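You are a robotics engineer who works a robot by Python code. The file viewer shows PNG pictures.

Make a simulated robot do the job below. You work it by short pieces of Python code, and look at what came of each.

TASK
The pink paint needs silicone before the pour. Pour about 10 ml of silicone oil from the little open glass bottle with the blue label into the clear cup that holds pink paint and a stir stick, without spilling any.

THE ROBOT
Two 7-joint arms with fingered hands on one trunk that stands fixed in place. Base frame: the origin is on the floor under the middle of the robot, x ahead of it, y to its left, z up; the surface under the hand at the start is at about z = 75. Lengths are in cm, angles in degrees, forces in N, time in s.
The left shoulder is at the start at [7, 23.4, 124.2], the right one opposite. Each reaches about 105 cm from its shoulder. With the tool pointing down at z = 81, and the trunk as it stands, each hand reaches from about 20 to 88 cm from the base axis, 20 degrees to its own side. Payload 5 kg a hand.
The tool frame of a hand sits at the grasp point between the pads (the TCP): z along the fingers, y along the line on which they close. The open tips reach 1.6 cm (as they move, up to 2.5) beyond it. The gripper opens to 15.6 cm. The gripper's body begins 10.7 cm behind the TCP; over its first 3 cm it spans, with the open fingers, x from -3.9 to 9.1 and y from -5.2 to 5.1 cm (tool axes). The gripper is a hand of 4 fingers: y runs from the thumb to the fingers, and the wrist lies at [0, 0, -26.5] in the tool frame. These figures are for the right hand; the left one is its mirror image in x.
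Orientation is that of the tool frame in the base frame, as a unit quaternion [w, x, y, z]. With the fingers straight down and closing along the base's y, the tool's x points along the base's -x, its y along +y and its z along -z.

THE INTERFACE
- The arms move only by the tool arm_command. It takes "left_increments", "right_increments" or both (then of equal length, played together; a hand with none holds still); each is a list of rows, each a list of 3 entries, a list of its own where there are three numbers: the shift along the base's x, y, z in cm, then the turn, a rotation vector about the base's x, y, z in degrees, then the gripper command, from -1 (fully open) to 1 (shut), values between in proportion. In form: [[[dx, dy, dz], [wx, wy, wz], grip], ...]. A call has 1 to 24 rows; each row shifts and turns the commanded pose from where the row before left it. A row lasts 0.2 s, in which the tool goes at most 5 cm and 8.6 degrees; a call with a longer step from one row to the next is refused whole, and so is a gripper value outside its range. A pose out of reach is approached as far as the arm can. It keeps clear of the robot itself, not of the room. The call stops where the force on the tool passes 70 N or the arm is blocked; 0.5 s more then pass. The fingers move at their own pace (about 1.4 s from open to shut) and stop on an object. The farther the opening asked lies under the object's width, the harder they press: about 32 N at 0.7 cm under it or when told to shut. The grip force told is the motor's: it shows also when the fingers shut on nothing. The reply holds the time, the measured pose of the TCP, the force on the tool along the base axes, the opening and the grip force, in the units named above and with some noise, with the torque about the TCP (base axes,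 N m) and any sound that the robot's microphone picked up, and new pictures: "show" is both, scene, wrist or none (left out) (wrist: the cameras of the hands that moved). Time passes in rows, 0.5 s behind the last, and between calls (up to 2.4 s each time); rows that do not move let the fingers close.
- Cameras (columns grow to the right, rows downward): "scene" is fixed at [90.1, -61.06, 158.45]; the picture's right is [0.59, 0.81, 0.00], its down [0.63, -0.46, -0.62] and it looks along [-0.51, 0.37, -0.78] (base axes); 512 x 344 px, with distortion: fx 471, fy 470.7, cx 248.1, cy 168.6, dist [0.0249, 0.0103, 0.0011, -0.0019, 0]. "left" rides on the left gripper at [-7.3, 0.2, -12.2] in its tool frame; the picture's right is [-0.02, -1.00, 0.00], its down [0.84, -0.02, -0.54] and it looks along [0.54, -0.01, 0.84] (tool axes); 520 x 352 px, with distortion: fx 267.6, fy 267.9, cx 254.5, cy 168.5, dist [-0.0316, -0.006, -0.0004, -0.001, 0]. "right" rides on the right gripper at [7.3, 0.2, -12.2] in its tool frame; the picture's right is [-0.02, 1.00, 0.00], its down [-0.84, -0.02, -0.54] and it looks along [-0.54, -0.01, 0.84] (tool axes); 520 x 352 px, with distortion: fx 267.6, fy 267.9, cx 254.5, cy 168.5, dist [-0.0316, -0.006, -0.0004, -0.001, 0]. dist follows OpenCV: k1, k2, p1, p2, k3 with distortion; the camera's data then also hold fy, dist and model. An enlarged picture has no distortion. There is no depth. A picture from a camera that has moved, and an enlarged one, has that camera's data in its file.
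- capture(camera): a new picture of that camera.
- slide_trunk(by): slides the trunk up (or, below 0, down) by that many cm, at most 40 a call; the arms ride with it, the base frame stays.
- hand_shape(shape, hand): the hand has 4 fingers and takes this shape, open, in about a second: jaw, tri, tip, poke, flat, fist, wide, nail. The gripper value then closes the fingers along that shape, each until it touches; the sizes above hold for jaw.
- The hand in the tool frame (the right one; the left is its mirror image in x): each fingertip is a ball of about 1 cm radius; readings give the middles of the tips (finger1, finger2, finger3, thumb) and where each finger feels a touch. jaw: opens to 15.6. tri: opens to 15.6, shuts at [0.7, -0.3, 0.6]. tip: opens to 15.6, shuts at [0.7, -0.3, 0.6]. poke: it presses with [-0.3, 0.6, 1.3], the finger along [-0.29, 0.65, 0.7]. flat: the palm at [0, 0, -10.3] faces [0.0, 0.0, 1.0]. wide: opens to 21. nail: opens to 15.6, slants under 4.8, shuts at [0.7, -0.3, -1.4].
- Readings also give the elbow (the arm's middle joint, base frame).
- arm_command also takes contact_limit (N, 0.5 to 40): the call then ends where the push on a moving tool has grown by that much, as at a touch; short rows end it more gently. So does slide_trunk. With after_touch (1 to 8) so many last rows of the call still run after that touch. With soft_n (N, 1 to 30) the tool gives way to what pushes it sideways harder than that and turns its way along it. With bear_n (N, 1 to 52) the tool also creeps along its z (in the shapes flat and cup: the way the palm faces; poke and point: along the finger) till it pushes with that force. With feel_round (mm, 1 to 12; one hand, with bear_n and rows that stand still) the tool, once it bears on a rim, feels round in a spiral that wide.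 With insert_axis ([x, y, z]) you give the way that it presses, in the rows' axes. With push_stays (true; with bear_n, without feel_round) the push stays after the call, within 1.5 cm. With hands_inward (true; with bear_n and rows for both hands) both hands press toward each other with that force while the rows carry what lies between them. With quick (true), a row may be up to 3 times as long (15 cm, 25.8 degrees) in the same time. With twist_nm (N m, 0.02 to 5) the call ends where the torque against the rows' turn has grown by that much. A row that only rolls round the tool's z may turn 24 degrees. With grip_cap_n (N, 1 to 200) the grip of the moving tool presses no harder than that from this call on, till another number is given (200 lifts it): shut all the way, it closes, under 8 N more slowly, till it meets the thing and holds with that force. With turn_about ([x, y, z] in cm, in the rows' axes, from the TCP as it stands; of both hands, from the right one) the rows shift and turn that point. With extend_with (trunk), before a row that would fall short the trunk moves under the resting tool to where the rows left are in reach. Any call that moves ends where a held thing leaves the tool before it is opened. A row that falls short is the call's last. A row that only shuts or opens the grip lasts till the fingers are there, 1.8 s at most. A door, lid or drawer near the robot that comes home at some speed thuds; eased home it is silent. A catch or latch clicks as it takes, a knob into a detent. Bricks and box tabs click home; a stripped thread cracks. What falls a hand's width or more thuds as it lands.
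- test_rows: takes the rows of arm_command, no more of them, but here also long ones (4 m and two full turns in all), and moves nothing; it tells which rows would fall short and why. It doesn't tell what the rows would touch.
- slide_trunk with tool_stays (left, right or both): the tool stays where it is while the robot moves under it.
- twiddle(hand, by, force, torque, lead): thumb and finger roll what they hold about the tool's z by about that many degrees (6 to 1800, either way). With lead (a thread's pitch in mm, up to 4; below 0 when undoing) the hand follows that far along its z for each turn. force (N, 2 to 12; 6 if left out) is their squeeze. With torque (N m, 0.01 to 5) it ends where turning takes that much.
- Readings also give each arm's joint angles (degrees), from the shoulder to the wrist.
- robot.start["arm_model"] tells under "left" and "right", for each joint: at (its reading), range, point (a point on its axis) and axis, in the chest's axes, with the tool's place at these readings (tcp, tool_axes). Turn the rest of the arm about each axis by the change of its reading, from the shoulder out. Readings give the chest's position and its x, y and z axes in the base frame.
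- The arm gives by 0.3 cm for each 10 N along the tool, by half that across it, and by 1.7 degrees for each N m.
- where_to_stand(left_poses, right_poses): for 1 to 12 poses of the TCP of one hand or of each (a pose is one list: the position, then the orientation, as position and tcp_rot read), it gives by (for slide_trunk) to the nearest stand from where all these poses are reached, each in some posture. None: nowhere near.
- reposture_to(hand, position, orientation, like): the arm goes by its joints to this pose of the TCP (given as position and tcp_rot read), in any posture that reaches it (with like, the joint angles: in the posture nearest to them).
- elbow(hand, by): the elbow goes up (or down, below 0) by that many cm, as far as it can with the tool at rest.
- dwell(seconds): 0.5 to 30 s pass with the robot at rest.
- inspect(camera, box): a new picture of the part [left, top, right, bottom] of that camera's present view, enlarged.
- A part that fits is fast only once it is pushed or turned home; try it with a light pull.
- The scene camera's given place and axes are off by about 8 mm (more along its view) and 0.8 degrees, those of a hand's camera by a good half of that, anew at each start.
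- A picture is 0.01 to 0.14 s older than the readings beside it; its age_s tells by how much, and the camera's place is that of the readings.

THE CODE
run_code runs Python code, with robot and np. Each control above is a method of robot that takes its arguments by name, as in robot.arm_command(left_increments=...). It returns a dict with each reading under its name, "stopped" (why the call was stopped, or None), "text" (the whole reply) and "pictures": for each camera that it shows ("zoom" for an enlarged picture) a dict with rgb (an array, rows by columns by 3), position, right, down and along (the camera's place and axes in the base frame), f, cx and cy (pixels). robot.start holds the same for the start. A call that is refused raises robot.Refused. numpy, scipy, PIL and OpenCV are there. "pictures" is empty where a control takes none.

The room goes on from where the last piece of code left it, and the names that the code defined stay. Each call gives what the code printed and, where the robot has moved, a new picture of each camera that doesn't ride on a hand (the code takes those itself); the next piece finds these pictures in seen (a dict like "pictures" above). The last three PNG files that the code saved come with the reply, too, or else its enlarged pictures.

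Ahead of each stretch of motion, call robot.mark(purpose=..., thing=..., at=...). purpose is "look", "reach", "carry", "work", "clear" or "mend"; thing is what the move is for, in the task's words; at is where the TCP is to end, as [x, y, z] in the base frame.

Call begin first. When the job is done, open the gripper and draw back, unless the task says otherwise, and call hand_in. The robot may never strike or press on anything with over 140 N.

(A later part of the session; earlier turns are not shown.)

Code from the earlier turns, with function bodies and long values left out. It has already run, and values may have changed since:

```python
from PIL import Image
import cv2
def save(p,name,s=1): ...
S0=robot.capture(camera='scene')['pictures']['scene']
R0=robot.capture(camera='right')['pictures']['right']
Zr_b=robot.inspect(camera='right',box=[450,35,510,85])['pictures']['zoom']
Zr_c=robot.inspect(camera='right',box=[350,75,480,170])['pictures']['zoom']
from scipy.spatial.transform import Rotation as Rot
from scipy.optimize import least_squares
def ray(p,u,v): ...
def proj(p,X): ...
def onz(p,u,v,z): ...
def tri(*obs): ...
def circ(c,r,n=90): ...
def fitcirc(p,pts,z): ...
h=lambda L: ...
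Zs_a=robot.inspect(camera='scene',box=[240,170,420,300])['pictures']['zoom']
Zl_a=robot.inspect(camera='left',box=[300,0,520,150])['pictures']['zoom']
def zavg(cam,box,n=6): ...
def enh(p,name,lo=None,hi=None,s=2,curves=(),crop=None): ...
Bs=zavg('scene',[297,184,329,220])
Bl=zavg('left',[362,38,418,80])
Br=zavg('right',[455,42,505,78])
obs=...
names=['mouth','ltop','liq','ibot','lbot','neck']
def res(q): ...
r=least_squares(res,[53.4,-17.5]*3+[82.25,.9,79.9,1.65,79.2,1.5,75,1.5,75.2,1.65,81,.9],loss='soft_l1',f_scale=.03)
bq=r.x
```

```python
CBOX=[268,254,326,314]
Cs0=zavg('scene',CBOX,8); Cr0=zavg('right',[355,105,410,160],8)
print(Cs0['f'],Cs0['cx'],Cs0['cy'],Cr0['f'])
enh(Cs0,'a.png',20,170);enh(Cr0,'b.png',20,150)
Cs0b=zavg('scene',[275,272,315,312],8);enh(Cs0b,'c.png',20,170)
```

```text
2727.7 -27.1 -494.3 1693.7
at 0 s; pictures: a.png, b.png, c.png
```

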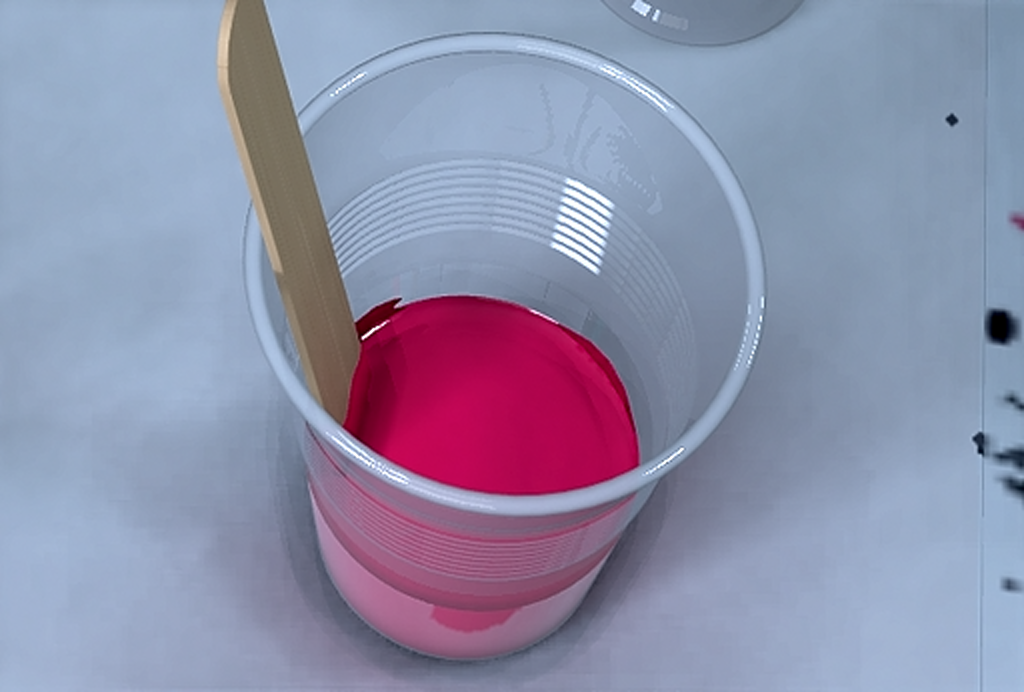

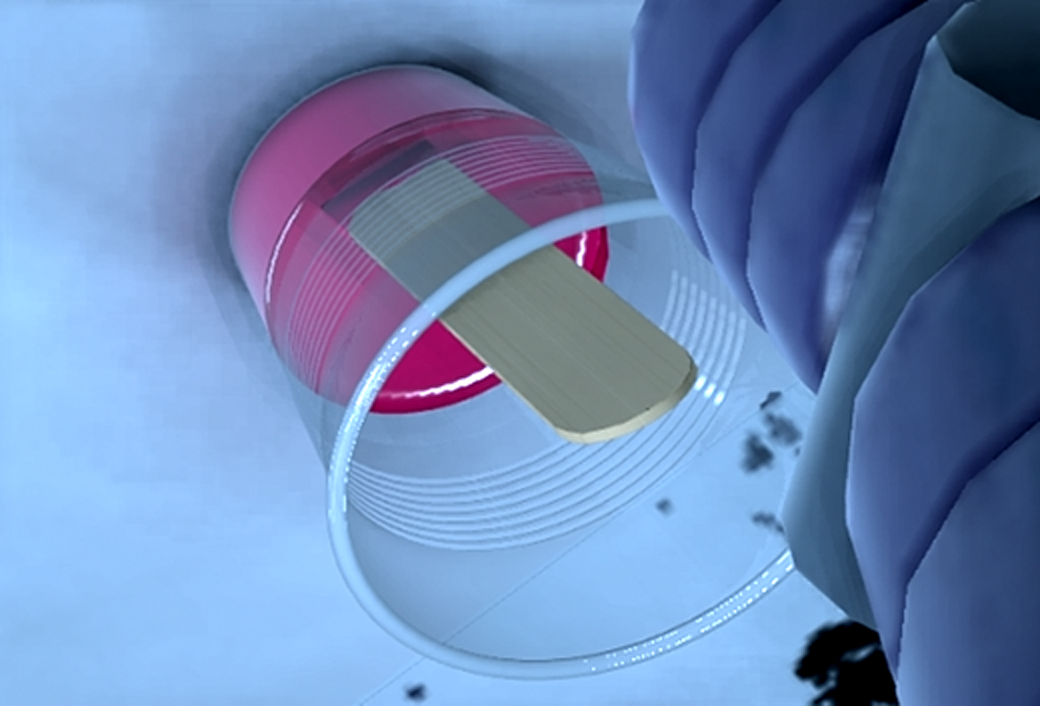

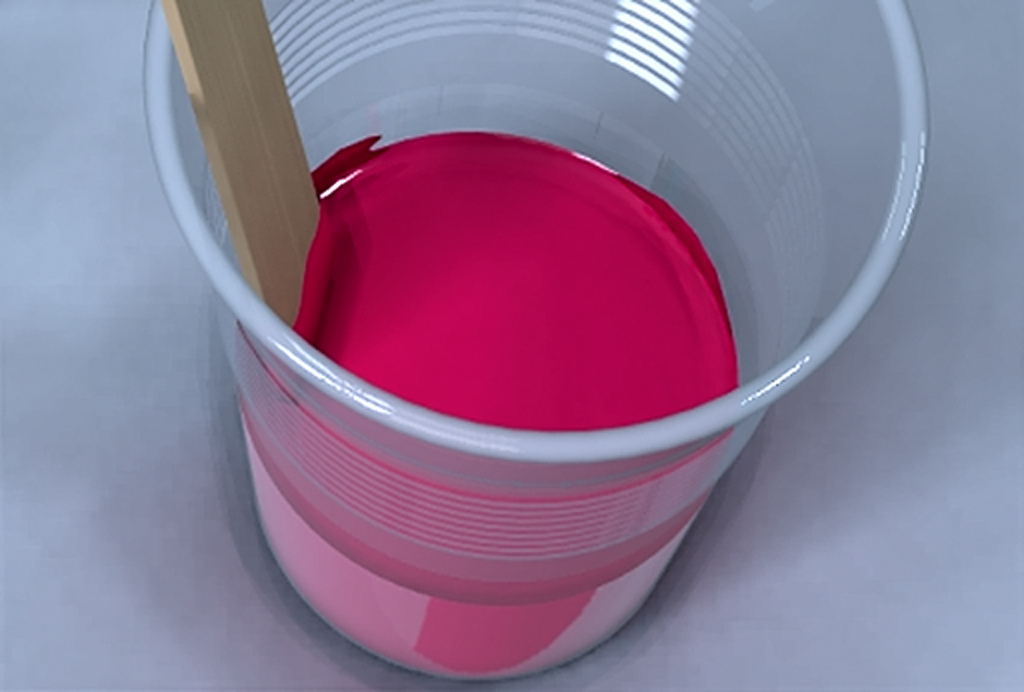

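```python
cobs={'s':(Cs0,dict(rim=[(500,42),(755,290),(530,503),(254,270),(650,92),(350,447),(680,452),(350,85)],
 paint=[(420,302),(470,295),(540,313),(575,332),(637,445),(480,610),(400,595),(560,595),(330,530)],
 base=[(460,660),(390,641),(335,582),(540,640),(590,590)])),
'r':(Cr0,dict(rim=[(338,500),(400,625),(540,670),(700,628),(780,567),(640,208),(480,270),(375,380)],
 paint=[(265,310),(300,205),(380,135),(470,110),(560,135),(607,245),(400,413),(490,390),(320,392)],
 base=[(229,215),(260,135),(330,80),(400,64),(460,78)]))}
cn=['rim','paint','base']
def res(q):
    out=[]
    for k,(cam,(p,d)) in enumerate(cobs.items()):
        c=q[2*k:2*k+2]
        for n,pts in d.items():
            z,r=q[4+2*cn.index(n):6+2*cn.index(n)]
            for u,v in h(pts): out.append(np.hypot(*(onz(p,u-.25,v-.25,z)[:2]-c))-r)
    out.append(10*(q[4]-83.3));return np.array(out)
r=least_squares(res,[65.9,-33]*2+[83.3,3.7,77,2.7,75,2.4]);cq=r.x;print(cq,np.std(r.fun))

def Rgrasp(az,p):
    az,p=np.radians([az,p]);a=np.array([np.cos(az),np.sin(az),0]);up=np.array([0,0,1.])
    z=np.cos(p)*a-np.sin(p)*up;x=-(np.cos(p)*up+np.sin(p)*a);return np.c_[x,np.cross(z,x),z]
def q2R(q): return Rot.from_quat([q[1],q[2],q[3],q[0]]).as_matrix()
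def R2q(R): q=Rot.from_matrix(R).as_quat();return [q[3],q[0],q[1],q[2]]
def rows_from(poses,P0,R0_):
    rows=[]
    for P,R,g in poses:
        rows.append([(np.array(P)-P0).tolist(),np.degrees(Rot.from_matrix(R@R0_.T).as_rotvec()).tolist(),float(g)]);P0=np.array(P);R0_=R
    return rows
cur=dict(P=np.array(robot.start['left_position']),R=q2R(robot.start['left_tcp_rot']))
B=np.array([53.42,-17.5]);C=np.array([65.9,-33.05])
def Rpour(Rg,azg,azm,psi,theta):
    # spin: bottle is first yawed so that the hand's heading is azm+90-psi, then tilted toward azm
    yaw=Rot.from_euler('z',azm+90-psi-azg,degrees=True).as_matrix()
    m=np.radians(azm);ax=np.array([-np.sin(m),np.cos(m),0])
    return Rot.from_rotvec(ax*np.radians(theta)).as_matrix()@yaw@Rg
for azg in (-20,-30):
  Rg=Rgrasp(azg,20);Pg=np.r_[B,78.25]-0.6*np.r_[Rg[:2,2],0]
  for azm,psi in ((-90,30),(-80,40),(-100,20),(-110,30)):
    poses=[(Pg-8*Rg[:,2]+[0,0,3],Rg,0),(Pg,Rg,0),(Pg+[0,0,12],Rg,0)]
    m=np.array([np.cos(np.radians(azm)),np.sin(np.radians(azm))])
    for th in (30,60,85): poses.append((np.r_[C-4.3*m,88],Rpour(Rg,azg,azm,psi,th),0))
    t=robot.test_rows(left_increments=rows_from(poses,cur['P'],cur['R']));print(azg,azm,psi,t['text'])
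```

```text
[ 65.78 -33.07  66.04 -32.8   83.3    3.71  76.91   2.63  74.1    2.3 ] 0.035061121214202906
-20 -90 30 left hand would fall short: row 6 (row 6: the arm would meet the robot's body; short by 0.0 cm and 16.0 degrees; the last pose is in reach with the trunk moved by -25.0 cm; with extend_with the robot looks for a place from which the rows are in reach)
left fingertips at the last pose, as now bent (base frame): [[71.5, -29.8, 95.1], [70.2, -25.6, 95.5], [61.4, -27.0, 80.3], [62.7, -31.1, 79.9]]
-20 -80 40 left hand would fall short: row 6 (row 6: the arm would meet the robot's body; short by 0.0 cm and 21.0 degrees; no clear posture reaches the last pose from here; it does with the tool turned by [-9.0, -3.0, -11.0] degrees about the base axes; with extend_with the robot looks for a place from which the rows are in reach)
left fingertips at the last pose, as now bent (base frame): [[72.0, -28.8, 94.1], [70.1, -24.8, 94.6], [59.2, -28.0, 81.2], [61.0, -31.9, 80.6]]
-20 -100 20 left hand would fall short: row 6 (row 6: the arm would meet the robot's body; short by 0.0 cm and 10.0 degrees; the last pose is in reach with the trunk moved by -5.0 cm; with extend_with the robot looks for a place from which the rows are in reach)
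left fingertips at the last pose, as now bent (base frame): [[70.6, -30.5, 96.0], [70.0, -26.1, 96.1], [63.8, -26.6, 79.6], [64.5, -30.9, 79.5]]
-20 -110 30 every row is in reach
left fingertips at the last pose, as now bent (base frame): [[72.2, -31.9, 95.1], [72.4, -27.5, 95.5], [63.7, -25.8, 80.3], [63.4, -30.1, 79.9]]
-30 -90 30 left hand would fall short: row 1, 2, 3, 6 (row 1: the arm would meet the robot's body; short by 0.9 cm and 2.0 degrees; the last pose is in reach with the trunk moved by -25.0 cm; with extend_with the robot looks for a place from which the rows are in reach)
left fingertips at the last pose, as now bent (base frame): [[71.5, -29.8, 95.1], [70.2, -25.6, 95.5], [61.4, -27.0, 80.3], [62.7, -31.1, 79.9]]
-30 -80 40 left hand would fall short: row 1, 2, 3, 6 (row 1: the arm would meet the robot's body; short by 0.9 cm and 2.0 degrees; no clear posture reaches the last pose from here; it does with the tool turned by [-9.0, -3.0, -11.0] degrees about the base axes; with extend_with the robot looks for a place from which the rows are in reach)
left fingertips at the last pose, as now bent (base frame): [[72.0, -28.8, 94.1], [70.1, -24.8, 94.6], [59.2, -28.0, 81.2], [61.0, -31.9, 80.6]]
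-30 -100 20 left hand would fall short: row 1, 2, 3, 6 (row 1: the arm would meet the robot's body; short by 0.9 cm and 2.0 degrees; the last pose is in reach with the trunk moved by -5.0 cm; with extend_with the robot looks for a place from which the rows are in reach)
left fingertips at the last pose, as now bent (base frame): [[70.6, -30.5, 96.0], [70.0, -26.1, 96.1], [63.8, -26.6, 79.6], [64.5, -30.9, 79.5]]
-30 -110 30 left hand would fall short: row 1, 2, 3 (row 1: the arm would meet the robot's body; short by 0.9 cm and 2.0 degrees; another posture of the arm reaches the last pose; with extend_with the robot looks for a place from which the rows are in reach)
left fingertips at the last pose, as now bent (base frame): [[72.2, -31.9, 95.1], [72.4, -27.5, 95.5], [63.7, -25.8, 80.3], [63.4, -30.1, 79.9]]
at 0 s; pictures: scene
```

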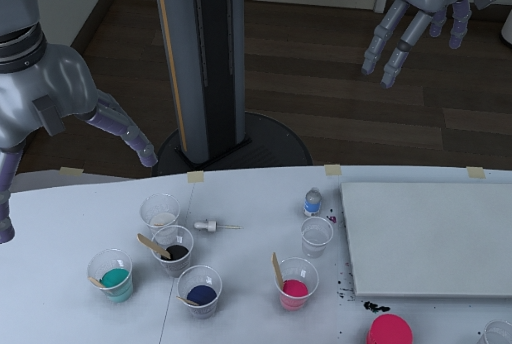

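```python
AM=robot.start['arm_model']['left']
def fk(qd,chest=np.array([-0.05,-0.12,124.2])):
    R=np.eye(3);t=np.zeros(3);pts=[]
    for a0,a,p,ax in zip(AM['at'],qd,AM['point'],AM['axis']):
        p=np.array(p);ax=np.array(ax)/np.linalg.norm(ax)
        pts.append(R@p+t+chest)
        Rj=Rot.from_rotvec(ax*np.radians(a-a0)).as_matrix()
        t=t+R@(p-Rj@p);R=R@Rj
    return R@np.array(AM['tcp'])+t+chest,R@np.array(AM['tool_axes']).T,np.array(pts)
lo,hi=np.array(AM['range']).T
def ik(P,R,q0,w=0.002,chest=np.array([-0.05,-0.12,124.2])):
    def f(q):
        p,r,_=fk(q,chest);return np.r_[p-P,30*Rot.from_matrix(r@R.T).as_rotvec(),w*(q-q0)]
    s=least_squares(f,np.clip(q0,lo+.01,hi-.01),bounds=(lo,hi));return s.x,np.linalg.norm(s.fun[:6])
def interp(a,b,n):
    rv=Rot.from_matrix(b[1]@a[1].T).as_rotvec()
    return [(a[0]+(b[0]-a[0])*s,Rot.from_rotvec(rv*s).as_matrix()@a[1]) for s in np.linspace(0,1,n+1)[1:]]
q=np.array(AM['at']);azg=-20;Rg=Rgrasp(azg,20);Pg=np.r_[B,78.25]-0.6*np.r_[Rg[:2,2],0]
azm,psi=-110,30;m=np.array([np.cos(np.radians(azm)),np.sin(np.radians(azm))])
keys=[(cur['P'],cur['R']),(Pg-8*Rg[:,2]+[0,0,3],Rg),(Pg,Rg),(Pg+[0,0,12],Rg)]+[(np.r_[C-4.3*m,88],Rpour(Rg,azg,azm,psi,th)) for th in (30,60,85)]
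for a,b in zip(keys,keys[1:]):
    for P,R in interp(a,b,6): q,e=ik(P,R,q)
    pts=fk(q)[2];print(q.round(0),round(e,2),'elbow',pts[3].round(0),'wrist',pts[5].round(0))
for azg in (-15,-25):
  Rg=Rgrasp(azg,20);Pg=np.r_[B,78.25]-0.6*np.r_[Rg[:2,2],0]
  for azm,psi in ((-110,30),(-120,30),(-120,45),(-110,40),(-100,30)):
    poses=[(Pg-8*Rg[:,2]+[0,0,3],Rg,0),(Pg,Rg,0),(Pg+[0,0,12],Rg,0)]
    m=np.array([np.cos(np.radians(azm)),np.sin(np.radians(azm))])
    for th in (30,60,80,90): poses.append((np.r_[C-4.3*m,88],Rpour(Rg,azg,azm,psi,th),0))
    t=robot.test_rows(left_increments=rows_from(poses,cur['P'],cur['R']));print(azg,azm,psi,t['text'].split('\n')[0][:160])
print(t.keys())
```

```text
[  99.  -14. -133.  117. -164.   92.   49.] 0.0 elbow [ 40.  12. 127.] wrist [22. -6. 93.]
[  96.  -21. -141.  101. -164.   80.   53.] 0.0 elbow [ 39.   9. 125.] wrist [30. -9. 87.]
[ 112.  -13. -130.  114. -156.   79.   48.] 0.0 elbow [ 39.  13. 135.] wrist [30. -9. 99.]
[ 115.  -23. -140.   80. -148.   30.    8.] 0.0 elbow [ 37.   8. 135.] wrist [ 49. -16. 102.]
[ 107.  -23. -131.   70. -124.   47.  -48.] 0.0 elbow [ 38.   7. 132.] wrist [ 47. -23. 103.]
[  91.  -23. -118.   61. -140.   71.  -79.] 0.0 elbow [ 38.   7. 123.] wrist [ 44. -29. 101.]
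-15 -110 30 every row is in reach
-15 -120 30 left hand would fall short: row 6 (row 6: the arm would meet the robot's body; short by 0.0 cm and 3.0 degrees; another posture of the arm reaches the last pose
-15 -120 45 left hand would fall short: row 4, 5 (row 4: joint 5 at its end (1 is at the shoulder); short by 10.2 cm and 35.0 degrees; another posture of the arm reaches th
-15 -110 40 every row is in reach
-15 -100 30 left hand would fall short: row 7 (row 7: the arm would meet the robot's body; short by 0.0 cm and 8.0 degrees; the last pose is in reach with the trunk moved b
-25 -110 30 left hand would fall short: row 2 (row 2: the arm would meet the robot's body; short by 4.9 cm and 0.0 degrees; another posture of the arm reaches the last pose
-25 -120 30 left hand would fall short: row 2, 4, 5 (row 2: the arm would meet the robot's body; short by 4.9 cm and 0.0 degrees; another posture of the arm reaches the las
-25 -120 45 left hand would fall short: row 2, 4, 5 (row 2: the arm would meet the robot's body; short by 4.9 cm and 0.0 degrees; another posture of the arm reaches the las
-25 -110 40 left hand would fall short: row 2 (row 2: the arm would meet the robot's body; short by 4.9 cm and 0.0 degrees; another posture of the arm reaches the last pose
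-25 -100 30 left hand would fall short: row 2, 7 (row 2: the arm would meet the robot's body; short by 4.9 cm and 0.0 degrees; the last pose is in reach with the trunk move
dict_keys(['stopped', 'text', 'left hand would fall short', 'left fingertips at the last pose, as now bent (base frame)', 'pictures'])
at 0 s; pictures: scene
```

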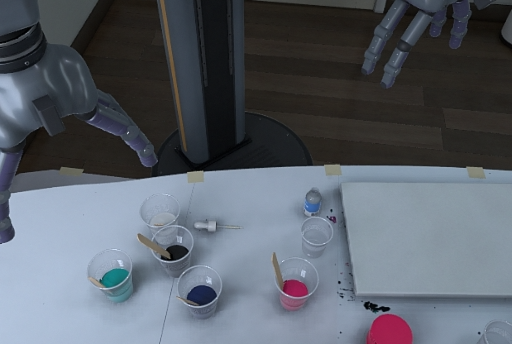

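```python
rng=np.random.default_rng(0)
def sols(P,R,n=60,chest=np.array([-0.05,-0.12,124.2])):
    out=[]
    for i in range(n):
        q,e=ik(P,R,rng.uniform(lo,hi),w=1e-4,chest=chest)
        if e<.05:
            pts=fk(q,chest)[2];out.append((q,pts[3],np.minimum(q-lo,hi-q).min()))
    out.sort(key=lambda o:(o[0][5]>0,o[1][2]));return out
azg=-25;Rg=Rgrasp(azg,20);Pg=np.r_[B,78.25]-0.6*np.r_[Rg[:2,2],0]
for q,e,mg in sols(Pg,Rg,50): print(q.round(0),e.round(0),round(mg))
print()
azm,psi=-100,35;m=np.array([np.cos(np.radians(azm)),np.sin(np.radians(azm))])
for q,e,mg in sols(np.r_[C-4.3*m,88],Rpour(Rg,azg,azm,psi,82),50): print(q.round(0),e.round(0),round(mg))
```

```text
[ -3.  13. -59.  96. -61. -36. 163.] [ 6. 28. 89.] 9
[  8.  19. -72.  97. -56. -45. 172.] [13. 32. 91.] 0
[  8.  19. -72.  97. -56. -45. 172.] [13. 32. 91.] 0
[  8.  19. -72.  97. -56. -45. 172.] [13. 32. 91.] 0
[  8.  19. -72.  97. -56. -45. 172.] [13. 32. 91.] 0
[  8.  19. -72.  97. -56. -45. 172.] [13. 32. 91.] 0
[-27. -11. -37.  96. -66. -15. 134.] [-6. 15. 93.] 12
[-34. -23. -33.  98. -48.  -9. 103.] [-9.  8. 96.] 0
[-34. -23. -33.  98. -48.  -9. 103.] [-9.  8. 96.] 0
[-34. -23. -33.  98. -48.  -9. 103.] [-9.  8. 96.] 0
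[-34. -23. -33.  98. -48.  -9. 103.] [-9.  8. 96.] 0
[  37.   24. -100.   98.  -43.  -60. -170.] [26. 35. 97.] 2
[  45.   23. -109.   99.  -39.  -64. -164.] [ 30.  34. 100.] 8
[  59.   19. -123.  100.  -31.  -70. -154.] [ 35.  32. 105.] 18
[  67.   14. -131.  101.  -25.  -73. -147.] [ 38.  29. 109.] 16
[-11.   9. -42. 110. 147.  32. -56.] [ 3. 26. 89.] 17
[-21.  -1. -32. 109. 156.  22. -78.] [-3. 21. 90.] 8
[-24.  -6. -29. 108. 164.  19. -90.] [-5. 18. 91.] 0
[ -31.  -17.  -22.  102. -164.   11. -134.] [-8. 12. 94.] 0
[ -31.  -17.  -22.  102. -164.   11. -134.] [-8. 12. 94.] 0
[ -31.  -17.  -22.  102. -164.   11. -134.] [-8. 12. 94.] 0
[ -31.  -17.  -22.  102. -164.   11. -134.] [-8. 12. 94.] 0
[ -31.  -17.  -22.  102. -164.   11. -134.] [-8. 12. 94.] 0
[ -31.  -17.  -22.  102. -164.   11. -134.] [-8. 12. 94.] 0
[ -34.  -22.  -21.   99. -145.   10. -158.] [-8.  9. 96.] 1
[ -34.  -23.  -21.   99. -144.   10. -160.] [-8.  9. 96.] 0
[ -34.  -23.  -21.   99. -143.   10. -161.] [-8.  8. 96.] 0
[ 38.  25. -88. 110. 150.  62.  -8.] [28. 35. 98.] 14
[ 45.  24. -95. 110. 153.  65.  -3.] [ 31.  34. 100.] 11
[ 47.  23. -97. 109. 154.  66.  -1.] [ 31.  34. 101.] 10
[  62.   18. -110.  108.  160.   71.   11.] [ 37.  31. 107.] 4
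[  68.   14. -116.  108.  164.   74.   17.] [ 39.  29. 110.] 0

[ 40. -23. -75.  57. -22. -83.  81.] [ 28.   7. 101.] 0
[ 40. -23. -75.  57. -22. -83.  81.] [ 28.   7. 101.] 0
[ 40. -23. -75.  57. -22. -83.  81.] [ 28.   7. 101.] 0
[ 40. -23. -75.  57. -22. -83.  81.] [ 28.   7. 101.] 0
[ 40. -23. -75.  57. -22. -83.  81.] [ 28.   7. 101.] 0
[ 40. -23. -75.  57. -22. -83.  81.] [ 28.   7. 101.] 0
[ 40. -23. -75.  57. -22. -83.  81.] [ 28.   7. 101.] 0
[ 40. -23. -75.  57. -22. -83.  81.] [ 28.   7. 101.] 0
[ 40. -23. -75.  57. -22. -83.  81.] [ 28.   7. 101.] 0
[ 40. -23. -75.  57. -22. -83.  81.] [ 28.   7. 101.] 0
[ 40. -23. -75.  57. -22. -83.  81.] [ 28.   7. 101.] 0
[ 49. -20. -86.  59.  -7. -86.  88.] [ 31.   8. 103.] 3
[ 51. -19. -88.  60.  -4. -86.  90.] [ 32.   9. 104.] 4
[  64.  -18. -102.   63.   15.  -86.  100.] [ 36.   9. 109.] 5
[  86.  -23. -124.   68.   44.  -78.  116.] [ 38.   7. 120.] 0
[  86.  -23. -124.   68.   44.  -78.  116.] [ 38.   7. 120.] 0
[  37.  -23.  -55.   66.  149.   83. -118.] [ 27.   7. 101.] 0
[  37.  -23.  -55.   66.  149.   83. -118.] [ 27.   7. 101.] 0
[  37.  -23.  -55.   66.  149.   83. -118.] [ 27.   7. 101.] 0
[  37.  -23.  -55.   66.  149.   83. -118.] [ 27.   7. 101.] 0
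[  37.  -23.  -55.   66.  149.   83. -118.] [ 27.   7. 101.] 0
[  46.  -20.  -63.   64.  161.   86. -112.] [ 31.   8. 103.] 3
[  48.  -19.  -66.   64.  164.   86. -110.] [ 32.   9. 104.] 0
[  83.  -23. -106.   54. -144.   79.  -84.] [ 38.   7. 119.] 0
[  83.  -23. -106.   54. -144.   79.  -84.] [ 38.   7. 119.] 0
[  83.  -23. -106.   54. -144.   79.  -84.] [ 38.   7. 119.] 0
[  83.  -23. -106.   54. -144.   79.  -84.] [ 38.   7. 119.] 0
[  83.  -23. -106.   54. -144.   79.  -84.] [ 38.   7. 119.] 0
[  83.  -23. -106.   54. -144.   79.  -84.] [ 38.   7. 119.] 0
at 0 s; pictures: none, as the robot has not moved
```

```python
AM=robot.start['arm_model']['right'];lo,hi=np.array(AM['range']).T
def Rgrasp(az,p):
    az,p=np.radians([az,p]);a=np.array([np.cos(az),np.sin(az),0]);up=np.array([0,0,1.])
    z=np.cos(p)*a-np.sin(p)*up;x=(np.cos(p)*up+np.sin(p)*a);return np.c_[x,np.cross(z,x),z]
cur=dict(P=np.array(robot.start['right_position']),R=q2R(robot.start['right_tcp_rot']))
def show(P,R,n=40):
    last=None
    for q,e,mg in sols(P,R,n):
        if mg>1 and (last is None or np.abs(q-last).max()>12): print(q.round(0),e.round(0),round(mg));last=q
for azg in (0,-20):
    Rg=Rgrasp(azg,20);Pg=np.r_[B,78.25]-0.6*np.r_[Rg[:2,2],0];print('grasp',azg);show(Pg,Rg)
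for azm,psi in ((-90,30),(-70,40)):
    m=np.array([np.cos(np.radians(azm)),np.sin(np.radians(azm))]);print('pour',azm,psi)
    show(np.r_[C-4.3*m,88],Rpour(Rg,azg,azm,psi,82))
```

```text
grasp 0
[-39.   8. -14. 115. -72. -17. 164.] [-13. -27.  95.] 8
[  25.   62.  -91.  117.  -52.  -66. -152.] [ 15. -53. 107.] 20
[  57.   59. -126.  117.  -44.  -76. -142.] [ 23. -52. 112.] 21
[ -41.   -6.    2.  120. -152.    9. -123.] [-14. -20.  96.] 12
[-36.  23. -10. 130. 146.  29. -39.] [-10. -37.  96.] 14
[ -42.  -11.    2.  117. -135.    8. -144.] [-14. -17.  96.] 12
[-33.  31. -14. 130. 141.  35. -29.] [ -7. -41.  97.] 14
[ -2.  59. -49. 131. 140.  59.  -0.] [  8. -52. 104.] 13
[ 40.  63. -92. 130. 145.  71.  14.] [ 19. -53. 110.] 14
[  57.   60. -111.  129.  149.   76.   20.] [ 23. -52. 112.] 15
grasp -20
[  -7.   38.  -56.  111.  -58.  -75. -170.] [  5. -43.  95.] 2
[   6.   44.  -70.  112.  -50.  -82. -164.] [ 11. -46.  97.] 8
[  31.   49.  -96.  113.  -38.  -92. -153.] [ 20. -48. 102.] 19
[  74.   36. -143.  118.  -10. -103. -126.] [ 35. -42. 114.] 4
[-24.  23. -28. 127. 124.  60. -19.] [ -4. -36.  93.] 17
[-34.   4. -18. 128. 118.  43. -29.] [-10. -25.  93.] 16
[-10.  37. -41. 126. 131.  74.  -9.] [  4. -43.  95.] 18
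[ 12.  47. -63. 125. 141.  86.   2.] [ 14. -47.  99.] 19
[ 34.  49. -84. 124. 150.  94.  12.] [ 21. -48. 103.] 14
pour -90 30
[ -7.  -6.  11. 124.  26. -65. 150.] [  6. -21.  89.] 17
[-12.  11.   5. 124.  30. -56. 165.] [  3. -30.  90.] 7
[ -0. -20.  19. 123.  21. -72. 137.] [ 10. -12.  91.] 3
[ -12.   69.  -21.  121.    8.  -24. -124.] [  7. -56. 110.] 23
[   0.   77.  -37.  119.   -6.  -20. -103.] [ 10. -57. 115.] 25
[ 55.  84. -95. 116. -24. -18. -75.] [ 13. -58. 120.] 28
[  77.   83. -118.  115.  -29.  -17.  -69.] [ 14. -58. 121.] 29
[-48. 128.  -2. 111. -56. -30. -10.] [ 25. -51. 136.] 18
[  -0.  -18.   35.  114. -145.   71.  -59.] [ 10. -14.  90.] 5
[  -5.   73.  -15.  112. -131.   21.   23.] [  9. -57. 113.] 32
[  57.   83.  -80.  114. -149.   17.   54.] [ 13. -58. 121.] 15
[-46. 133.   8. 124. 156.  33. 144.] [ 27. -49. 139.] 8
pour -70 40
[  2.   4.  16. 118.  41. -87. 143.] [ 12. -27.  89.] 26
[  16.  -19.   30.  116.   22. -100.  125.] [ 19. -14.  93.] 4
[ -41.  126.    8.  107. -152.  -11.   80.] [ 23. -52. 138.] 12
[ -42.  129.    5.  106. -140.  -14.   69.] [ 24. -51. 139.] 18
[ -44.  145.   -6.  102. -108.  -28.   48.] [ 29. -44. 143.] 2
[   4.    3.   29.  105. -134.   87.  -55.] [ 12. -27.  89.] 26
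[ -6.  61.  -5. 102. -90.  43. -35.] [  8. -54. 107.] 42
[ -1.  73. -18. 102. -79.  33. -36.] [ 10. -57. 113.] 42
[ 30.  83. -57. 103. -63.  23. -43.] [ 12. -58. 119.] 41
[ 65.  84. -95. 104. -55.  19. -48.] [ 13. -58. 121.] 40
[-49. 104.   9. 111.  -3.   6. -92.] [ 16. -57. 128.] 17
at 0 s; pictures: none, as the robot has not moved
```

```python
def handpts(w):
    # spheres (x,y,z,r) in the right tool frame for opening w (rough)
    S=[];yt=w/2+1
    for sx in (-2.2,2.2):
        for sy in (-1,1):
            pl=np.array([[sx,sy*yt,.6],[sx,sy*(yt+2.2),-2.2],[sx,sy*max(yt+2.8,5),-5.5],[sx,sy*3.8,-10.5]])
            for a,b,ra,rb in zip(pl,pl[1:],(1,1.3,1.45),(1.3,1.45,1.6)):
                for s in np.linspace(0,1,5): S.append([*(a+(b-a)*s),ra+(rb-ra)*s])
    for z in (-12,-15):
        for x in (-2.5,0,2.5):
            for y in (-3.6,0,3.6): S.append([x,y,z,1.8])
    for y in (-1,1):
        for z in (-12,-14): S.append([7.3,y,z,1.9])
    for z in (-19,-23,-27): S.append([0,0,z,4.8])
    return np.array(S)
def cuppts(c,zr,r):
    return np.vstack([circ([*c,zr-k],r-0.15*k+.1,40) for k in (0,1.5,3,4.5)])
def seg(a,b,n=20): return np.linspace(a,b,n)
stick=np.vstack([seg(np.array([62.4,-35.8,89.7])+d,np.array([64.2,-34.4,76])+d) for d in (np.array([.55,-.7,0]),np.zeros(3),np.array([-.55,.7,0]))])
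OB=dict(pink=cuppts(C,83.4,3.75),water=cuppts([60.3,-23.1],81.8,3.05),stick=stick,
 canvas=np.vstack([seg([52.5,-8.5,77],[73,-24.3,77],40),seg([52.5,-8.5,77],[69,13,77],40)]),
 others=np.vstack([cuppts(c,83.4,3.75) for c in ([57.2,-47.2],[47.4,-46.8],[39.8,-45],[45.2,-58.1])]+[seg([59.4,-51.8,89.6],[58,-49,80]),seg([45.7,-51.5,89],[46.5,-49,80])]),
 dropper=seg([41.7,-39.4,76.8],[48.4,-32,76]))
def clear(P,R,w=3.3,extra=None):
    S=handpts(w)
    if extra is not None: S=np.vstack([S,extra])
    X=S[:,:3]@R.T+P
    d={k:round(float((np.linalg.norm(X[:,None]-o[None],axis=2)-S[:,3:4]).min()),1) for k,o in OB.items()}
    d['table']=round(float((X[:,2]-S[:,3]).min()-74.7),1);return d
for azg in (10,25):
  Rg=Rgrasp(azg,20);Pg=np.r_[B,78.1]-0.6*Rg[:,2]
  mt=Rg.T@(np.r_[B,82.25]-Pg)
  print('grasp',azg,clear(Pg,Rg,6.5))
  q0,e=ik(Pg,Rg,np.array([40,62,-105,117,-50,-55,-145.]),w=.01);print(q0.round(0),e,fk(q0)[2][3].round(0))
  for azm,psi in ((-100,30),(-100,50),(-115,45),(-120,60)):
    Rp=Rpour(Rg,azg,azm,psi,81);m=np.array([np.cos(np.radians(azm)),np.sin(np.radians(azm))])
    Pp=np.r_[C-0.5*m,86.5]-Rp@mt
    q=q0.copy();mg=99;js=[]
    for P,R in interp((Pg,Rg),(Pg+[0,0,11],Rg),4)+interp((Pg+[0,0,11],Rg),(Pp,Rp),12):
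        q,e=ik(P,R,q,w=.003);mg=min(mg,np.minimum(q-lo,hi-q).min());js.append(q)
    print(azm,psi,q.round(0),'margin',round(mg),'min|j6|',np.abs(np.array(js)[:,5]).min().round(0),'z',Rp[:,2],clear(Pp,Rp))
```

```text
grasp 10 {'pink': 11.0, 'water': 1.7, 'stick': 13.1, 'canvas': 3.4, 'others': 15.8, 'dropper': 5.3, 'table': 0.3}
[  40.   68. -106.  116.  -57.  -57. -145.] 0.0029250179116479093 [ 17. -55. 111.]
-100 30 [ 46.  79. -88. 117. -19. -33. -78.] margin 11 min|j6| 33.0 z [ 0.85  0.12 -0.52] {'pink': -0.8, 'water': 0.3, 'stick': 1.9, 'canvas': 8.3, 'others': 8.1, 'dropper': 12.0, 'table': 7.1}
-100 50 [  55.   77.  -84.  122.   31.  -43. -111.] margin 11 min|j6| 43.0 z [ 0.63  0.12 -0.76] {'pink': -0.2, 'water': 2.0, 'stick': 2.5, 'canvas': 9.0, 'others': 10.4, 'dropper': 13.5, 'table': 8.2}
-115 45 [ 48.  71. -80. 121.  15. -55. -91.] margin 11 min|j6| 55.0 z [ 0.7  -0.07 -0.71] {'pink': -0.4, 'water': 1.6, 'stick': 3.3, 'canvas': 8.1, 'others': 11.2, 'dropper': 13.7, 'table': 8.1}
-120 60 [ 51.  66. -73. 117.  39. -65. -98.] margin 11 min|j6| 55.0 z [ 0.51 -0.05 -0.86] {'pink': 0.2, 'water': 3.1, 'stick': 3.9, 'canvas': 8.4, 'others': 12.6, 'dropper': 15.6, 'table': 8.5}
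grasp 25 {'pink': 9.6, 'water': 0.9, 'stick': 11.9, 'canvas': 4.1, 'others': 10.8, 'dropper': 4.7, 'table': 0.3}
[  45.   75. -106.  113.  -75.  -38. -130.] 0.023768821383475428 [ 15. -57. 115.]
-100 30 [ 52.  79. -94. 117. -20. -33. -77.] margin 15 min|j6| 32.0 z [ 0.85  0.12 -0.52] {'pink': -0.8, 'water': 0.3, 'stick': 1.9, 'canvas': 8.3, 'others': 8.1, 'dropper': 12.0, 'table': 7.1}
-100 50 [  61.   77.  -90.  122.   31.  -42. -109.] margin 15 min|j6| 32.0 z [ 0.63  0.12 -0.76] {'pink': -0.2, 'water': 2.0, 'stick': 2.5, 'canvas': 9.0, 'others': 10.4, 'dropper': 13.5, 'table': 8.2}
-115 45 [ 54.  71. -87. 121.  15. -55. -89.] margin 15 min|j6| 32.0 z [ 0.7  -0.07 -0.71] {'pink': -0.4, 'water': 1.6, 'stick': 3.3, 'canvas': 8.1, 'others': 11.2, 'dropper': 13.7, 'table': 8.1}
-120 60 [ 58.  67. -81. 118.  41. -63. -96.] margin 14 min|j6| 32.0 z [ 0.51 -0.05 -0.86] {'pink': 0.2, 'water': 3.1, 'stick': 3.9, 'canvas': 8.4, 'others': 12.6, 'dropper': 15.6, 'table': 8.5}
at 0 s; pictures: none, as the robot has not moved
```

```python
print('hub',onz(R0,140,259,100),onz(R0,140,259,105),onz(R0,140,259,110))
azg=8;Rg=Rgrasp(azg,20);Pg=np.r_[B,78.1]-0.6*Rg[:,2]
qs=np.array(AM['at'])
for Ppre,pp in ((np.array([45,-18.7,90.]),30),(np.array([46,-18.6,87.]),25)):
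    Rpre=Rgrasp(azg,pp)
    q1,e=ik(Ppre,Rpre,np.array([45,72,-106,117,-57,-55,-140.]),w=.005);print(q1.round(0),e,fk(q1)[2][3])
    for s in np.linspace(0,1,11):
        P,R,pts=fk(qs+(q1-qs)*s);d=Ppre-cur['P'];t=np.clip((P-cur['P'])@d/(d@d),0,1)
        c=clear(P,R,15.6)
        print(round(s,1),P.round(0),'dev',np.linalg.norm(P-cur['P']-t*d).round(1),'wrist',pts[5].round(0),min(c.values()),min(c,key=c.get))
print(robot.test_rows(right_increments=rows_from([(Ppre,Rpre,0.17),(Pg,Rg,.17)],cur['P'],cur['R']))['text'])
```

```text
hub [ 76.97 -75.41 100.  ] [ 70.71 -71.96 105.  ] [ 64.45 -68.51 110.  ]
[  34.   87.  -99.  144.  -45.  -58. -161.] 1.2716441145195243 [  9.34 -58.37 119.68]
0.0 [ 51. -57. 115.] dev 0.1 wrist [ 51. -57. 141.] 24.5 others
0.1 [ 56. -51. 109.] dev 6.7 wrist [ 52. -52. 135.] 19.4 others
0.2 [ 60. -44. 104.] dev 11.5 wrist [ 53. -48. 129.] 14.4 stick
0.3 [ 61. -35. 100.] dev 14.0 wrist [ 52. -44. 123.] 9.0 stick
0.4 [ 61. -27.  96.] dev 14.7 wrist [ 50. -40. 117.] 6.2 stick
0.5 [ 60. -21.  95.] dev 14.4 wrist [ 46. -36. 112.] 4.8 water
0.6 [ 58. -16.  94.] dev 13.5 wrist [ 42. -32. 108.] 3.4 water
0.7 [ 56. -13.  93.] dev 12.2 wrist [ 37. -29. 104.] 3.8 water
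0.8 [ 53. -13.  93.] dev 10.0 wrist [ 32. -27. 102.] 4.5 water
0.9 [ 50. -15.  91.] dev 6.1 wrist [ 27. -24. 102.] 6.3 water
1.0 [ 45. -19.  89.] dev 1.0 wrist [ 22. -22. 102.] 10.5 others
[  42.   83. -110.  138.  -51.  -60. -155.] 0.002661940129930788 [ 11.14 -57.93 117.92]
0.0 [ 51. -57. 115.] dev 0.1 wrist [ 51. -57. 141.] 24.5 others
0.1 [ 57. -51. 109.] dev 6.9 wrist [ 53. -53. 135.] 19.0 others
0.2 [ 61. -44. 103.] dev 11.7 wrist [ 53. -48. 128.] 13.4 stick
0.3 [ 62. -36.  98.] dev 14.4 wrist [ 53. -44. 122.] 7.7 stick
0.4 [ 63. -28.  95.] dev 15.2 wrist [ 51. -40. 116.] 4.8 stick
0.5 [ 61. -22.  93.] dev 14.9 wrist [ 47. -36. 110.] 2.9 water
0.6 [ 59. -17.  92.] dev 13.9 wrist [ 43. -32. 105.] 1.0 water
0.7 [ 57. -14.  91.] dev 12.3 wrist [ 38. -29. 102.] 1.2 water
0.8 [ 54. -14.  90.] dev 9.9 wrist [ 33. -26.  99.] 2.5 water
0.9 [ 51. -15.  89.] dev 5.9 wrist [ 28. -24.  98.] 4.5 water
1.0 [ 46. -19.  87.] dev 0.0 wrist [ 22. -22.  98.] 9.0 dropper
right hand would fall short: row 1, 2 (row 1: joint 3, 7 at its end (1 is at the shoulder); short by 7.0 cm and 26.0 degrees; another posture of the arm reaches the last pose; with extend_with the robot looks for a place from which the rows are in reach)
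right fingertips at the last pose, as now bent (base frame): [[55.4, -26.0, 80.2], [53.9, -26.2, 76.1], [51.6, -8.9, 76.1], [53.0, -8.7, 80.2]]
at 0 s; pictures: scene
```

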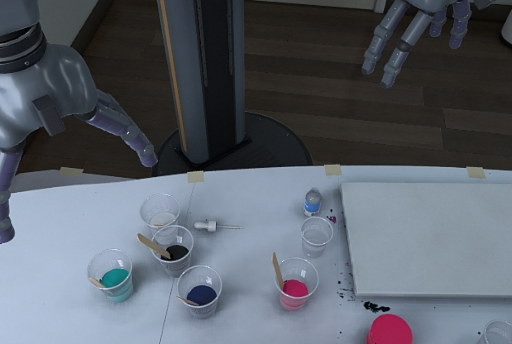

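```python
Lp=np.array(robot.start['left_position']);LR=q2R(robot.start['left_tcp_rot'])
Sl=handpts(15.6);Sl[:,0]*=-1;XL=Sl[:,:3]@LR.T+Lp
def selfclear(P,R,w):
    S=handpts(w);X=S[:,:3]@R.T+P
    return (np.linalg.norm(X[:,None]-XL[None],axis=2)-S[:,3:4]-Sl[:,3][None]).min().round(1)
for Ppre,pp,az in ((np.array([51,-19,92.]),20,8),(np.array([51,-20,93.]),18,10),(np.array([50,-21,92.]),15,12),(np.array([51,-19,91.]),15,10)):
    Rpre=Rgrasp(az,pp)
    q1,e=ik(Ppre,Rpre,np.array([45,72,-106,117,-57,-55,-140.]),w=.005);print(Ppre,q1.round(0),round(e,3),fk(q1)[2][3])
    o=[]
    for s in np.linspace(0,1,21):
        P,R,pts=fk(qs+(q1-qs)*s);d=Ppre-cur['P'];t=np.clip((P-cur['P'])@d/(d@d),0,1)
        o.append([np.linalg.norm(P-cur['P']-t*d),min(clear(P,R,15.6).values()),selfclear(P,R,15.6)])
    o=np.array(o);print(' dev',o[:,0].max().round(1),'room',o[:,1].min(),'left hand',o[:,2].min())
```

```text
[ 51. -19.  92.] [  47.   84. -105.  139.  -48.  -57. -156.] 0.003 [ 11.35 -58.06 118.86]
 dev 12.7 room 4.1 left hand -0.0
[ 51. -20.  93.] [  47.   88. -105.  139.  -52.  -53. -152.] 0.003 [  9.68 -58.44 120.49]
 dev 12.3 room 3.3 left hand 1.5
[ 50. -21.  92.] [  45.   90. -106.  135.  -63.  -51. -144.] 0.002 [  8.75 -58.57 121.19]
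 dev 13.5 room 1.2 left hand 5.0
[ 51. -19.  91.] [  45.   83. -106.  134.  -58.  -57. -149.] 0.002 [ 11.68 -57.92 118.25]
 dev 13.6 room 1.3 left hand 2.7
at 0 s; pictures: none, as the robot has not moved
```

```python
Ppre=np.array([50.5,-19.5,91.5]);Rpre=Rgrasp(9,20)
q1,e=ik(Ppre,Rpre,np.array([45,72,-106,117,-57,-55,-140.]),w=.005);print(q1.round(0),e)
gv=lambda w:1-2*w/15.6
poses=[]
N=11
for i in range(1,N+1):
    s=0.33*i/N;P,R,_=fk(qs+(q1-qs)*s)
    P=P+(cur['P']-fk(qs)[0])+np.array([-2,0,2.5])*i/N
    poses.append((P,R,gv(15.6-(15.6-6.6)*min(1,i/7))))
rows1=rows_from(poses,cur['P'],cur['R'])
print([ (np.linalg.norm(r[0]).round(1),np.linalg.norm(r[1]).round(1)) for r in rows1]);print(poses[-1][0])
print(robot.test_rows(right_increments=rows1)['text'])
qm,e=ik(poses[-1][0],poses[-1][1],qs+(q1-qs)*.33,w=.005);print(qm.round(0))
for s in np.linspace(0,1,11):
    P,R,pts=fk(qm+(q1-qm)*s);c=clear(P,R,6.6);print(P.round(0),min(c.values()),min(c,key=c.get),selfclear(P,R,6.6))
```

```text
[  46.   85. -106.  138.  -50.  -55. -154.] 0.002857855573971286
[(np.float64(2.7), np.float64(9.8)), (np.float64(2.7), np.float64(9.7)), (np.float64(2.7), np.float64(9.6)), (np.float64(2.7), np.float64(9.5)), (np.float64(2.6), np.float64(9.3)), (np.float64(2.6), np.float64(9.2)), (np.float64(2.6), np.float64(9.0)), (np.float64(2.6), np.float64(8.8)), (np.float64(2.5), np.float64(8.6)), (np.float64(2.5), np.float64(8.3)), (np.float64(2.4), np.float64(8.1))]
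[ 61.07 -34.67 102.03]
every row is in reach
right fingertips at the last pose, as now bent (base frame): [[53.9, -36.7, 97.1], [53.2, -32.5, 98.3], [68.8, -32.2, 106.1], [69.5, -36.4, 104.8]]
[ 47.  89. -48. 106. -78.  59.   8.]
[ 61. -35. 102.] 9.2 stick 23.2
[ 62. -30. 100.] 6.7 stick 18.3
[ 61. -25.  98.] 6.8 stick 13.4
[ 61. -22.  97.] 7.8 stick 9.3
[ 60. -19.  97.] 8.8 water 6.5
[ 59. -17.  96.] 7.9 water 5.7
[ 58. -15.  96.] 7.5 water 5.4
[ 57. -15.  95.] 7.4 water 5.4
[ 55. -16.  94.] 7.5 water 6.3
[ 53. -17.  93.] 7.6 water 8.5
[ 51. -20.  91.] 8.7 water 11.8
at 0 s; pictures: scene
```

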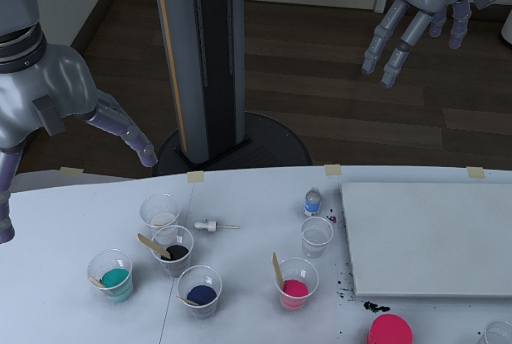

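```python
poses=[];N=13
for i in range(1,N+1):
    s=0.33*i/N;P,R,_=fk(qs+(q1-qs)*s)
    P=P+(cur['P']-fk(qs)[0])+np.array([-2,0,2.5])*i/N
    poses.append((P,R,gv(15.6-(15.6-6.6)*min(1,i/8))))
rows1=rows_from(poses,cur['P'],cur['R'])
robot.mark(purpose='reach',thing='little glass bottle with the blue label',at=Pg.round(1).tolist())
r=robot.arm_command(right_increments=rows1,show='wrist');print(r['text'])
R1=r['pictures']['right'];save(R1,'a.png',2)
qm=np.array(r['right_joint angles']);ch=np.array(r['chest position'])
for s in np.linspace(0,1,6):
    P,R,pts=fk(qm+(q1-qm)*s,ch);c=clear(P,R,6.6);print(P.round(0),min(c.values()),min(c,key=c.get),selfclear(P,R,6.6))
```

```text
t: 3.0
left_position: [53.38, 2.34, 107.11]
left_tcp_rot: [-0.001, 0.001, 1.0, 0.0]
left_ft_force: [0.1, -0.5, 0.9]
left_ft_torque: [0.01, 0.05, -0.02]
left_width: 15.59
left_grip_force: 0.1
left_shape: jaw
left_fingertips: [[-2.13, 8.82, 0.55], [2.17, 8.78, 0.58], [2.19, -8.76, 0.65], [-2.21, -8.79, 0.57]]
left_joint angles: [77.9, 31.6, -63.7, 97.7, -98.1, 110.9, -27.7]
left_elbow: [38.06, 39.3, 119.18]
right_position: [61.2, -34.62, 102.21]
right_tcp_rot: [-0.269, 0.712, -0.647, 0.048]
right_ft_force: [-0.6, 0.0, -0.5]
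right_ft_torque: [-0.04, -0.01, 0.02]
right_width: 6.48
right_grip_force: 0.0
right_shape: jaw
right_fingertips: [[2.32, 4.18, 0.76], [-2.25, 4.2, 0.71], [-2.2, -4.2, 0.76], [2.19, -4.35, 0.65]]
right_joint angles: [26.8, 88.6, -27.3, 106.0, -78.8, 60.5, 7.8]
right_elbow: [10.44, -58.41, 123.44]
right joints allow a turn about the tool's z of: [160.0, -180.0]
trunk travel left (down, up): [-62.8, 31.2]
chest position: [-0.06, -0.09, 124.2]
chest axes: [[1.0, 0.0, -0.0001], [0.0, 1.0, 0.0], [0.0001, 0.0, 1.0]]
[ 61. -35. 102.] 9.4 stick 23.2
[ 62. -25.  99.] 6.9 stick 13.4
[ 60. -18.  97.] 9.0 water 6.3
[ 58. -15.  96.] 7.7 water 5.2
[ 55. -16.  94.] 7.6 water 6.1
[ 50. -19.  91.] 8.7 water 11.8
at 3 s; pictures: scene, a.png
```

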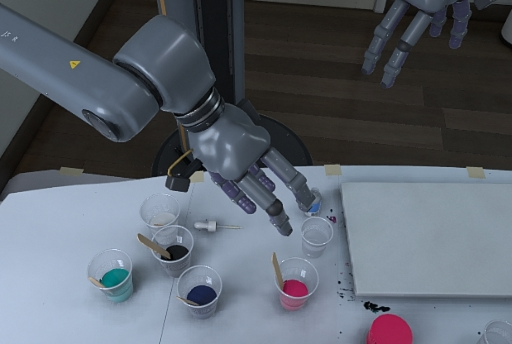

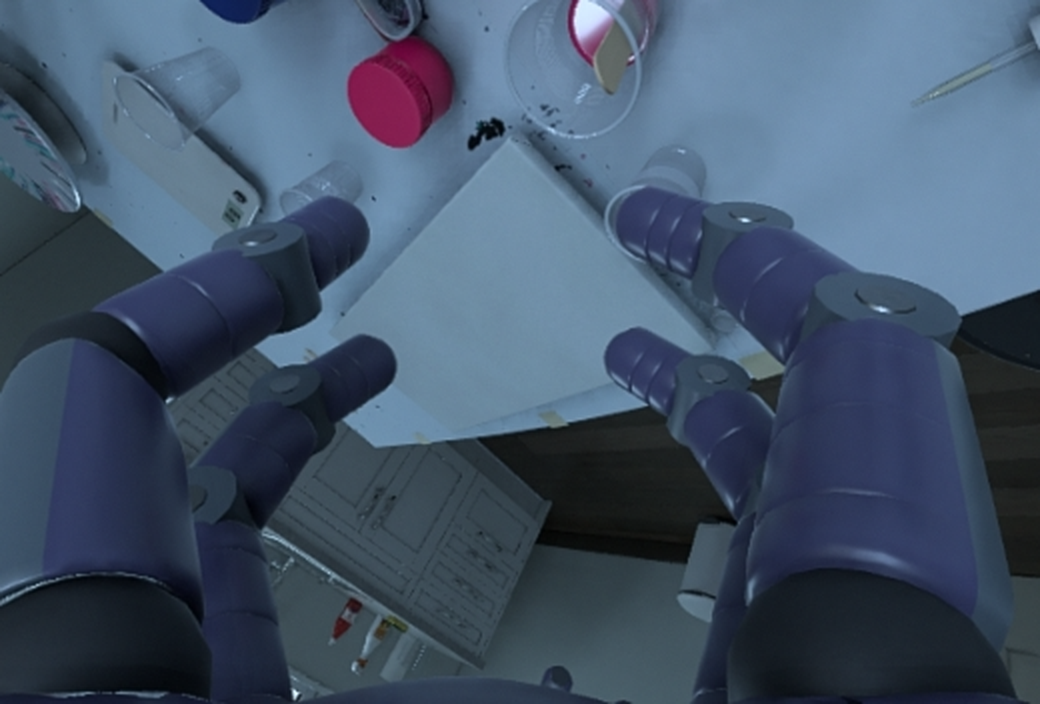

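```python
Z1c=robot.inspect(camera='right',box=[225,0,345,80])['pictures']['zoom'];save(Z1c,'b.png',2)
r=robot.reposture_to(hand='right',position=Ppre.tolist(),orientation=R2q(Rpre),like=q1.tolist());print(r['text'])
R2=robot.capture(camera='right')['pictures']['right'];save(R2,'a.png',2)
```

```text
t: 7.7
left_position: [53.37, 2.32, 107.11]
left_tcp_rot: [-0.001, 0.001, 1.0, 0.0]
left_ft_force: [0.5, -0.6, 0.5]
left_ft_torque: [0.02, 0.01, 0.01]
left_width: 15.59
left_grip_force: 0.0
left_shape: jaw
left_fingertips: [[-2.13, 8.82, 0.55], [2.17, 8.78, 0.58], [2.19, -8.76, 0.65], [-2.21, -8.79, 0.57]]
left_joint angles: [77.8, 31.5, -63.5, 97.7, -98.2, 111.0, -27.7]
left_elbow: [37.72, 39.36, 119.31]
right_position: [50.51, -19.42, 91.56]
right_tcp_rot: [-0.046, 0.817, 0.063, 0.571]
right_ft_force: [0.5, 0.2, -0.5]
right_ft_torque: [-0.01, -0.01, 0.07]
right_width: 6.47
right_grip_force: 0.1
right_shape: jaw
right_fingertips: [[2.32, 4.18, 0.76], [-2.25, 4.2, 0.71], [-2.2, -4.2, 0.76], [2.19, -4.35, 0.65]]
right_joint angles: [39.7, 85.8, -99.2, 138.5, -50.1, -54.9, -154.3]
right_elbow: [10.24, -58.19, 119.36]
trunk travel left (down, up): [-62.8, 31.2]
chest position: [-0.07, -0.11, 124.15]
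chest axes: [[1.0, 0.0, 0.0], [0.0, 1.0, 0.0001], [0.0, -0.0001, 1.0]]
at 8 s; pictures: scene, b.png, a.png
```

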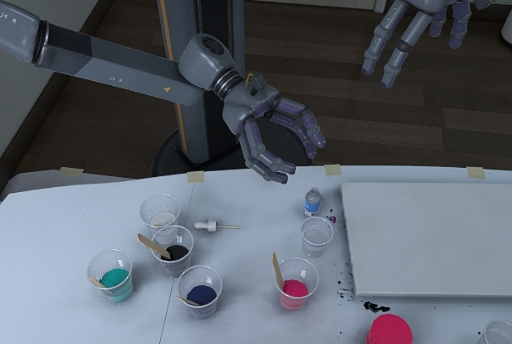

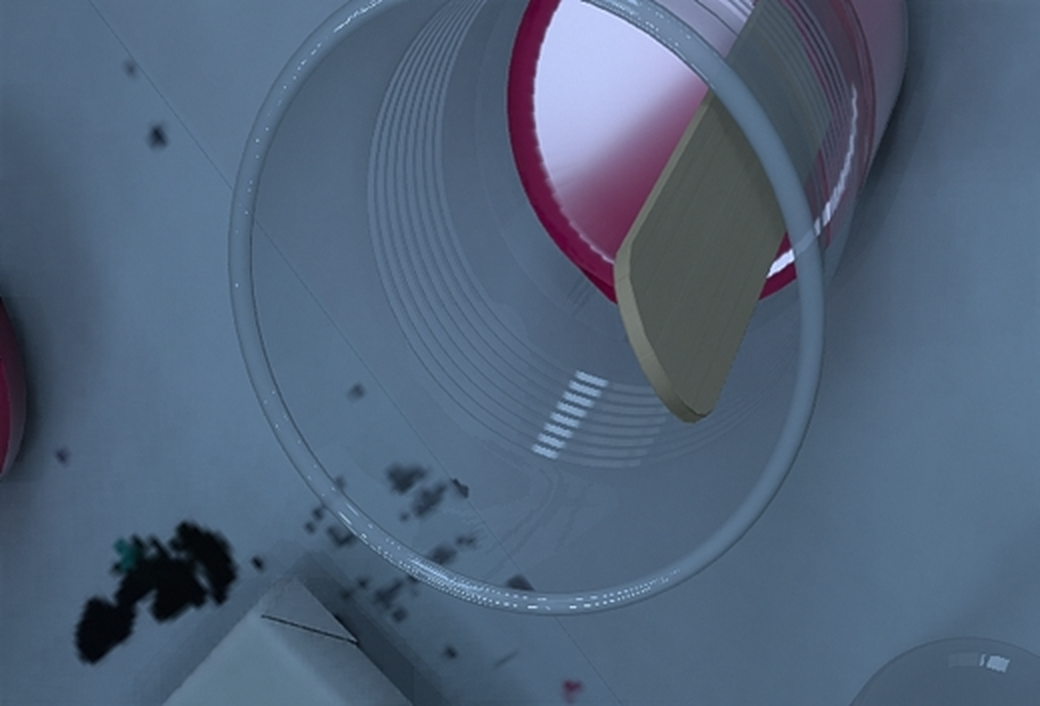

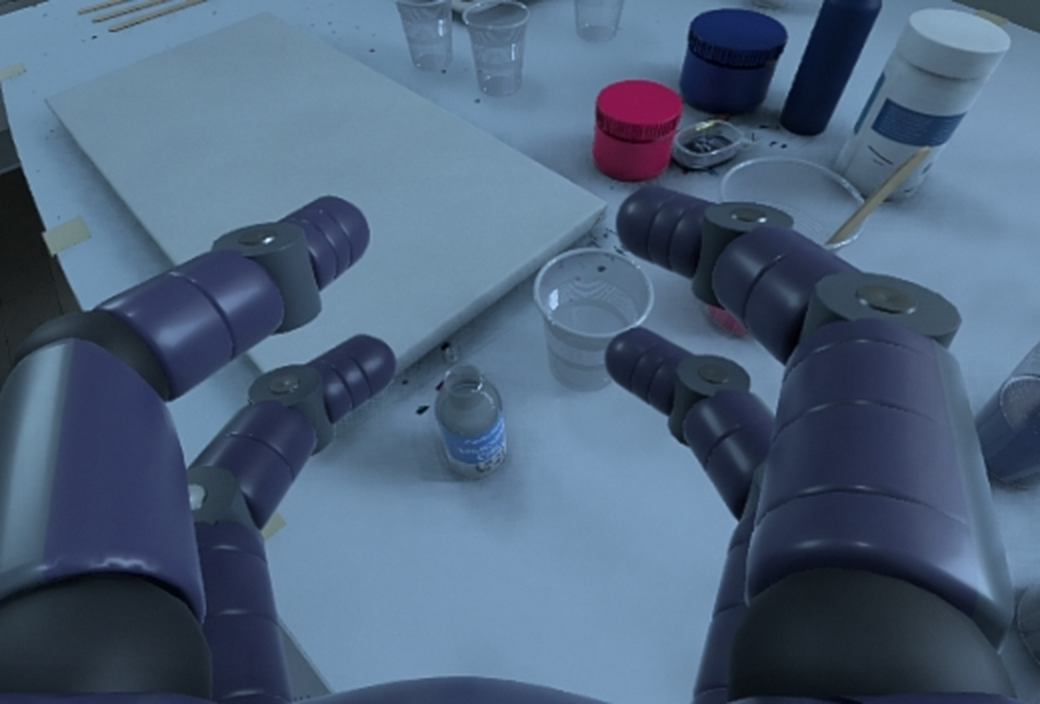

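```python
r2=r
def pose(r): return np.array(r['right_position']),q2R(r['right_tcp_rot'])
B2=zavg('right',[200,172,275,245],6);print(B2['f'])
enh(B2,'a.png',25,140,curves=[(circ([*B,z],rr,50),(255,0,0)) for z,rr in ((82.25,.9),(79.76,1.63),(75.23,1.65))])
T2=zavg('right',[140,85,360,215],3)
P,R=pose(r2)
def ballout(p,X,rad=1.0):
    d=X-p['position'];d/=np.linalg.norm(d);u=np.cross(d,[0,0,1.]);u/=np.linalg.norm(u);v=np.cross(d,u);t=np.linspace(0,2*np.pi,30)
    return X+rad*(np.cos(t)[:,None]*u+np.sin(t)[:,None]*v)
tips=np.array(r2['right_fingertips'])@R.T+P
enh(T2,'b.png',10,140,curves=[(ballout(T2,X),(255,0,0)) for X in tips])
Hs=robot.inspect(camera='scene',box=[215,70,345,220])['pictures']['zoom']
enh(Hs,'c.png',10,170,s=3,curves=[(ballout(Hs,X),(255,0,0)) for X in tips])
```

```text
1291.3
at 8 s; pictures: a.png, b.png, c.png
```

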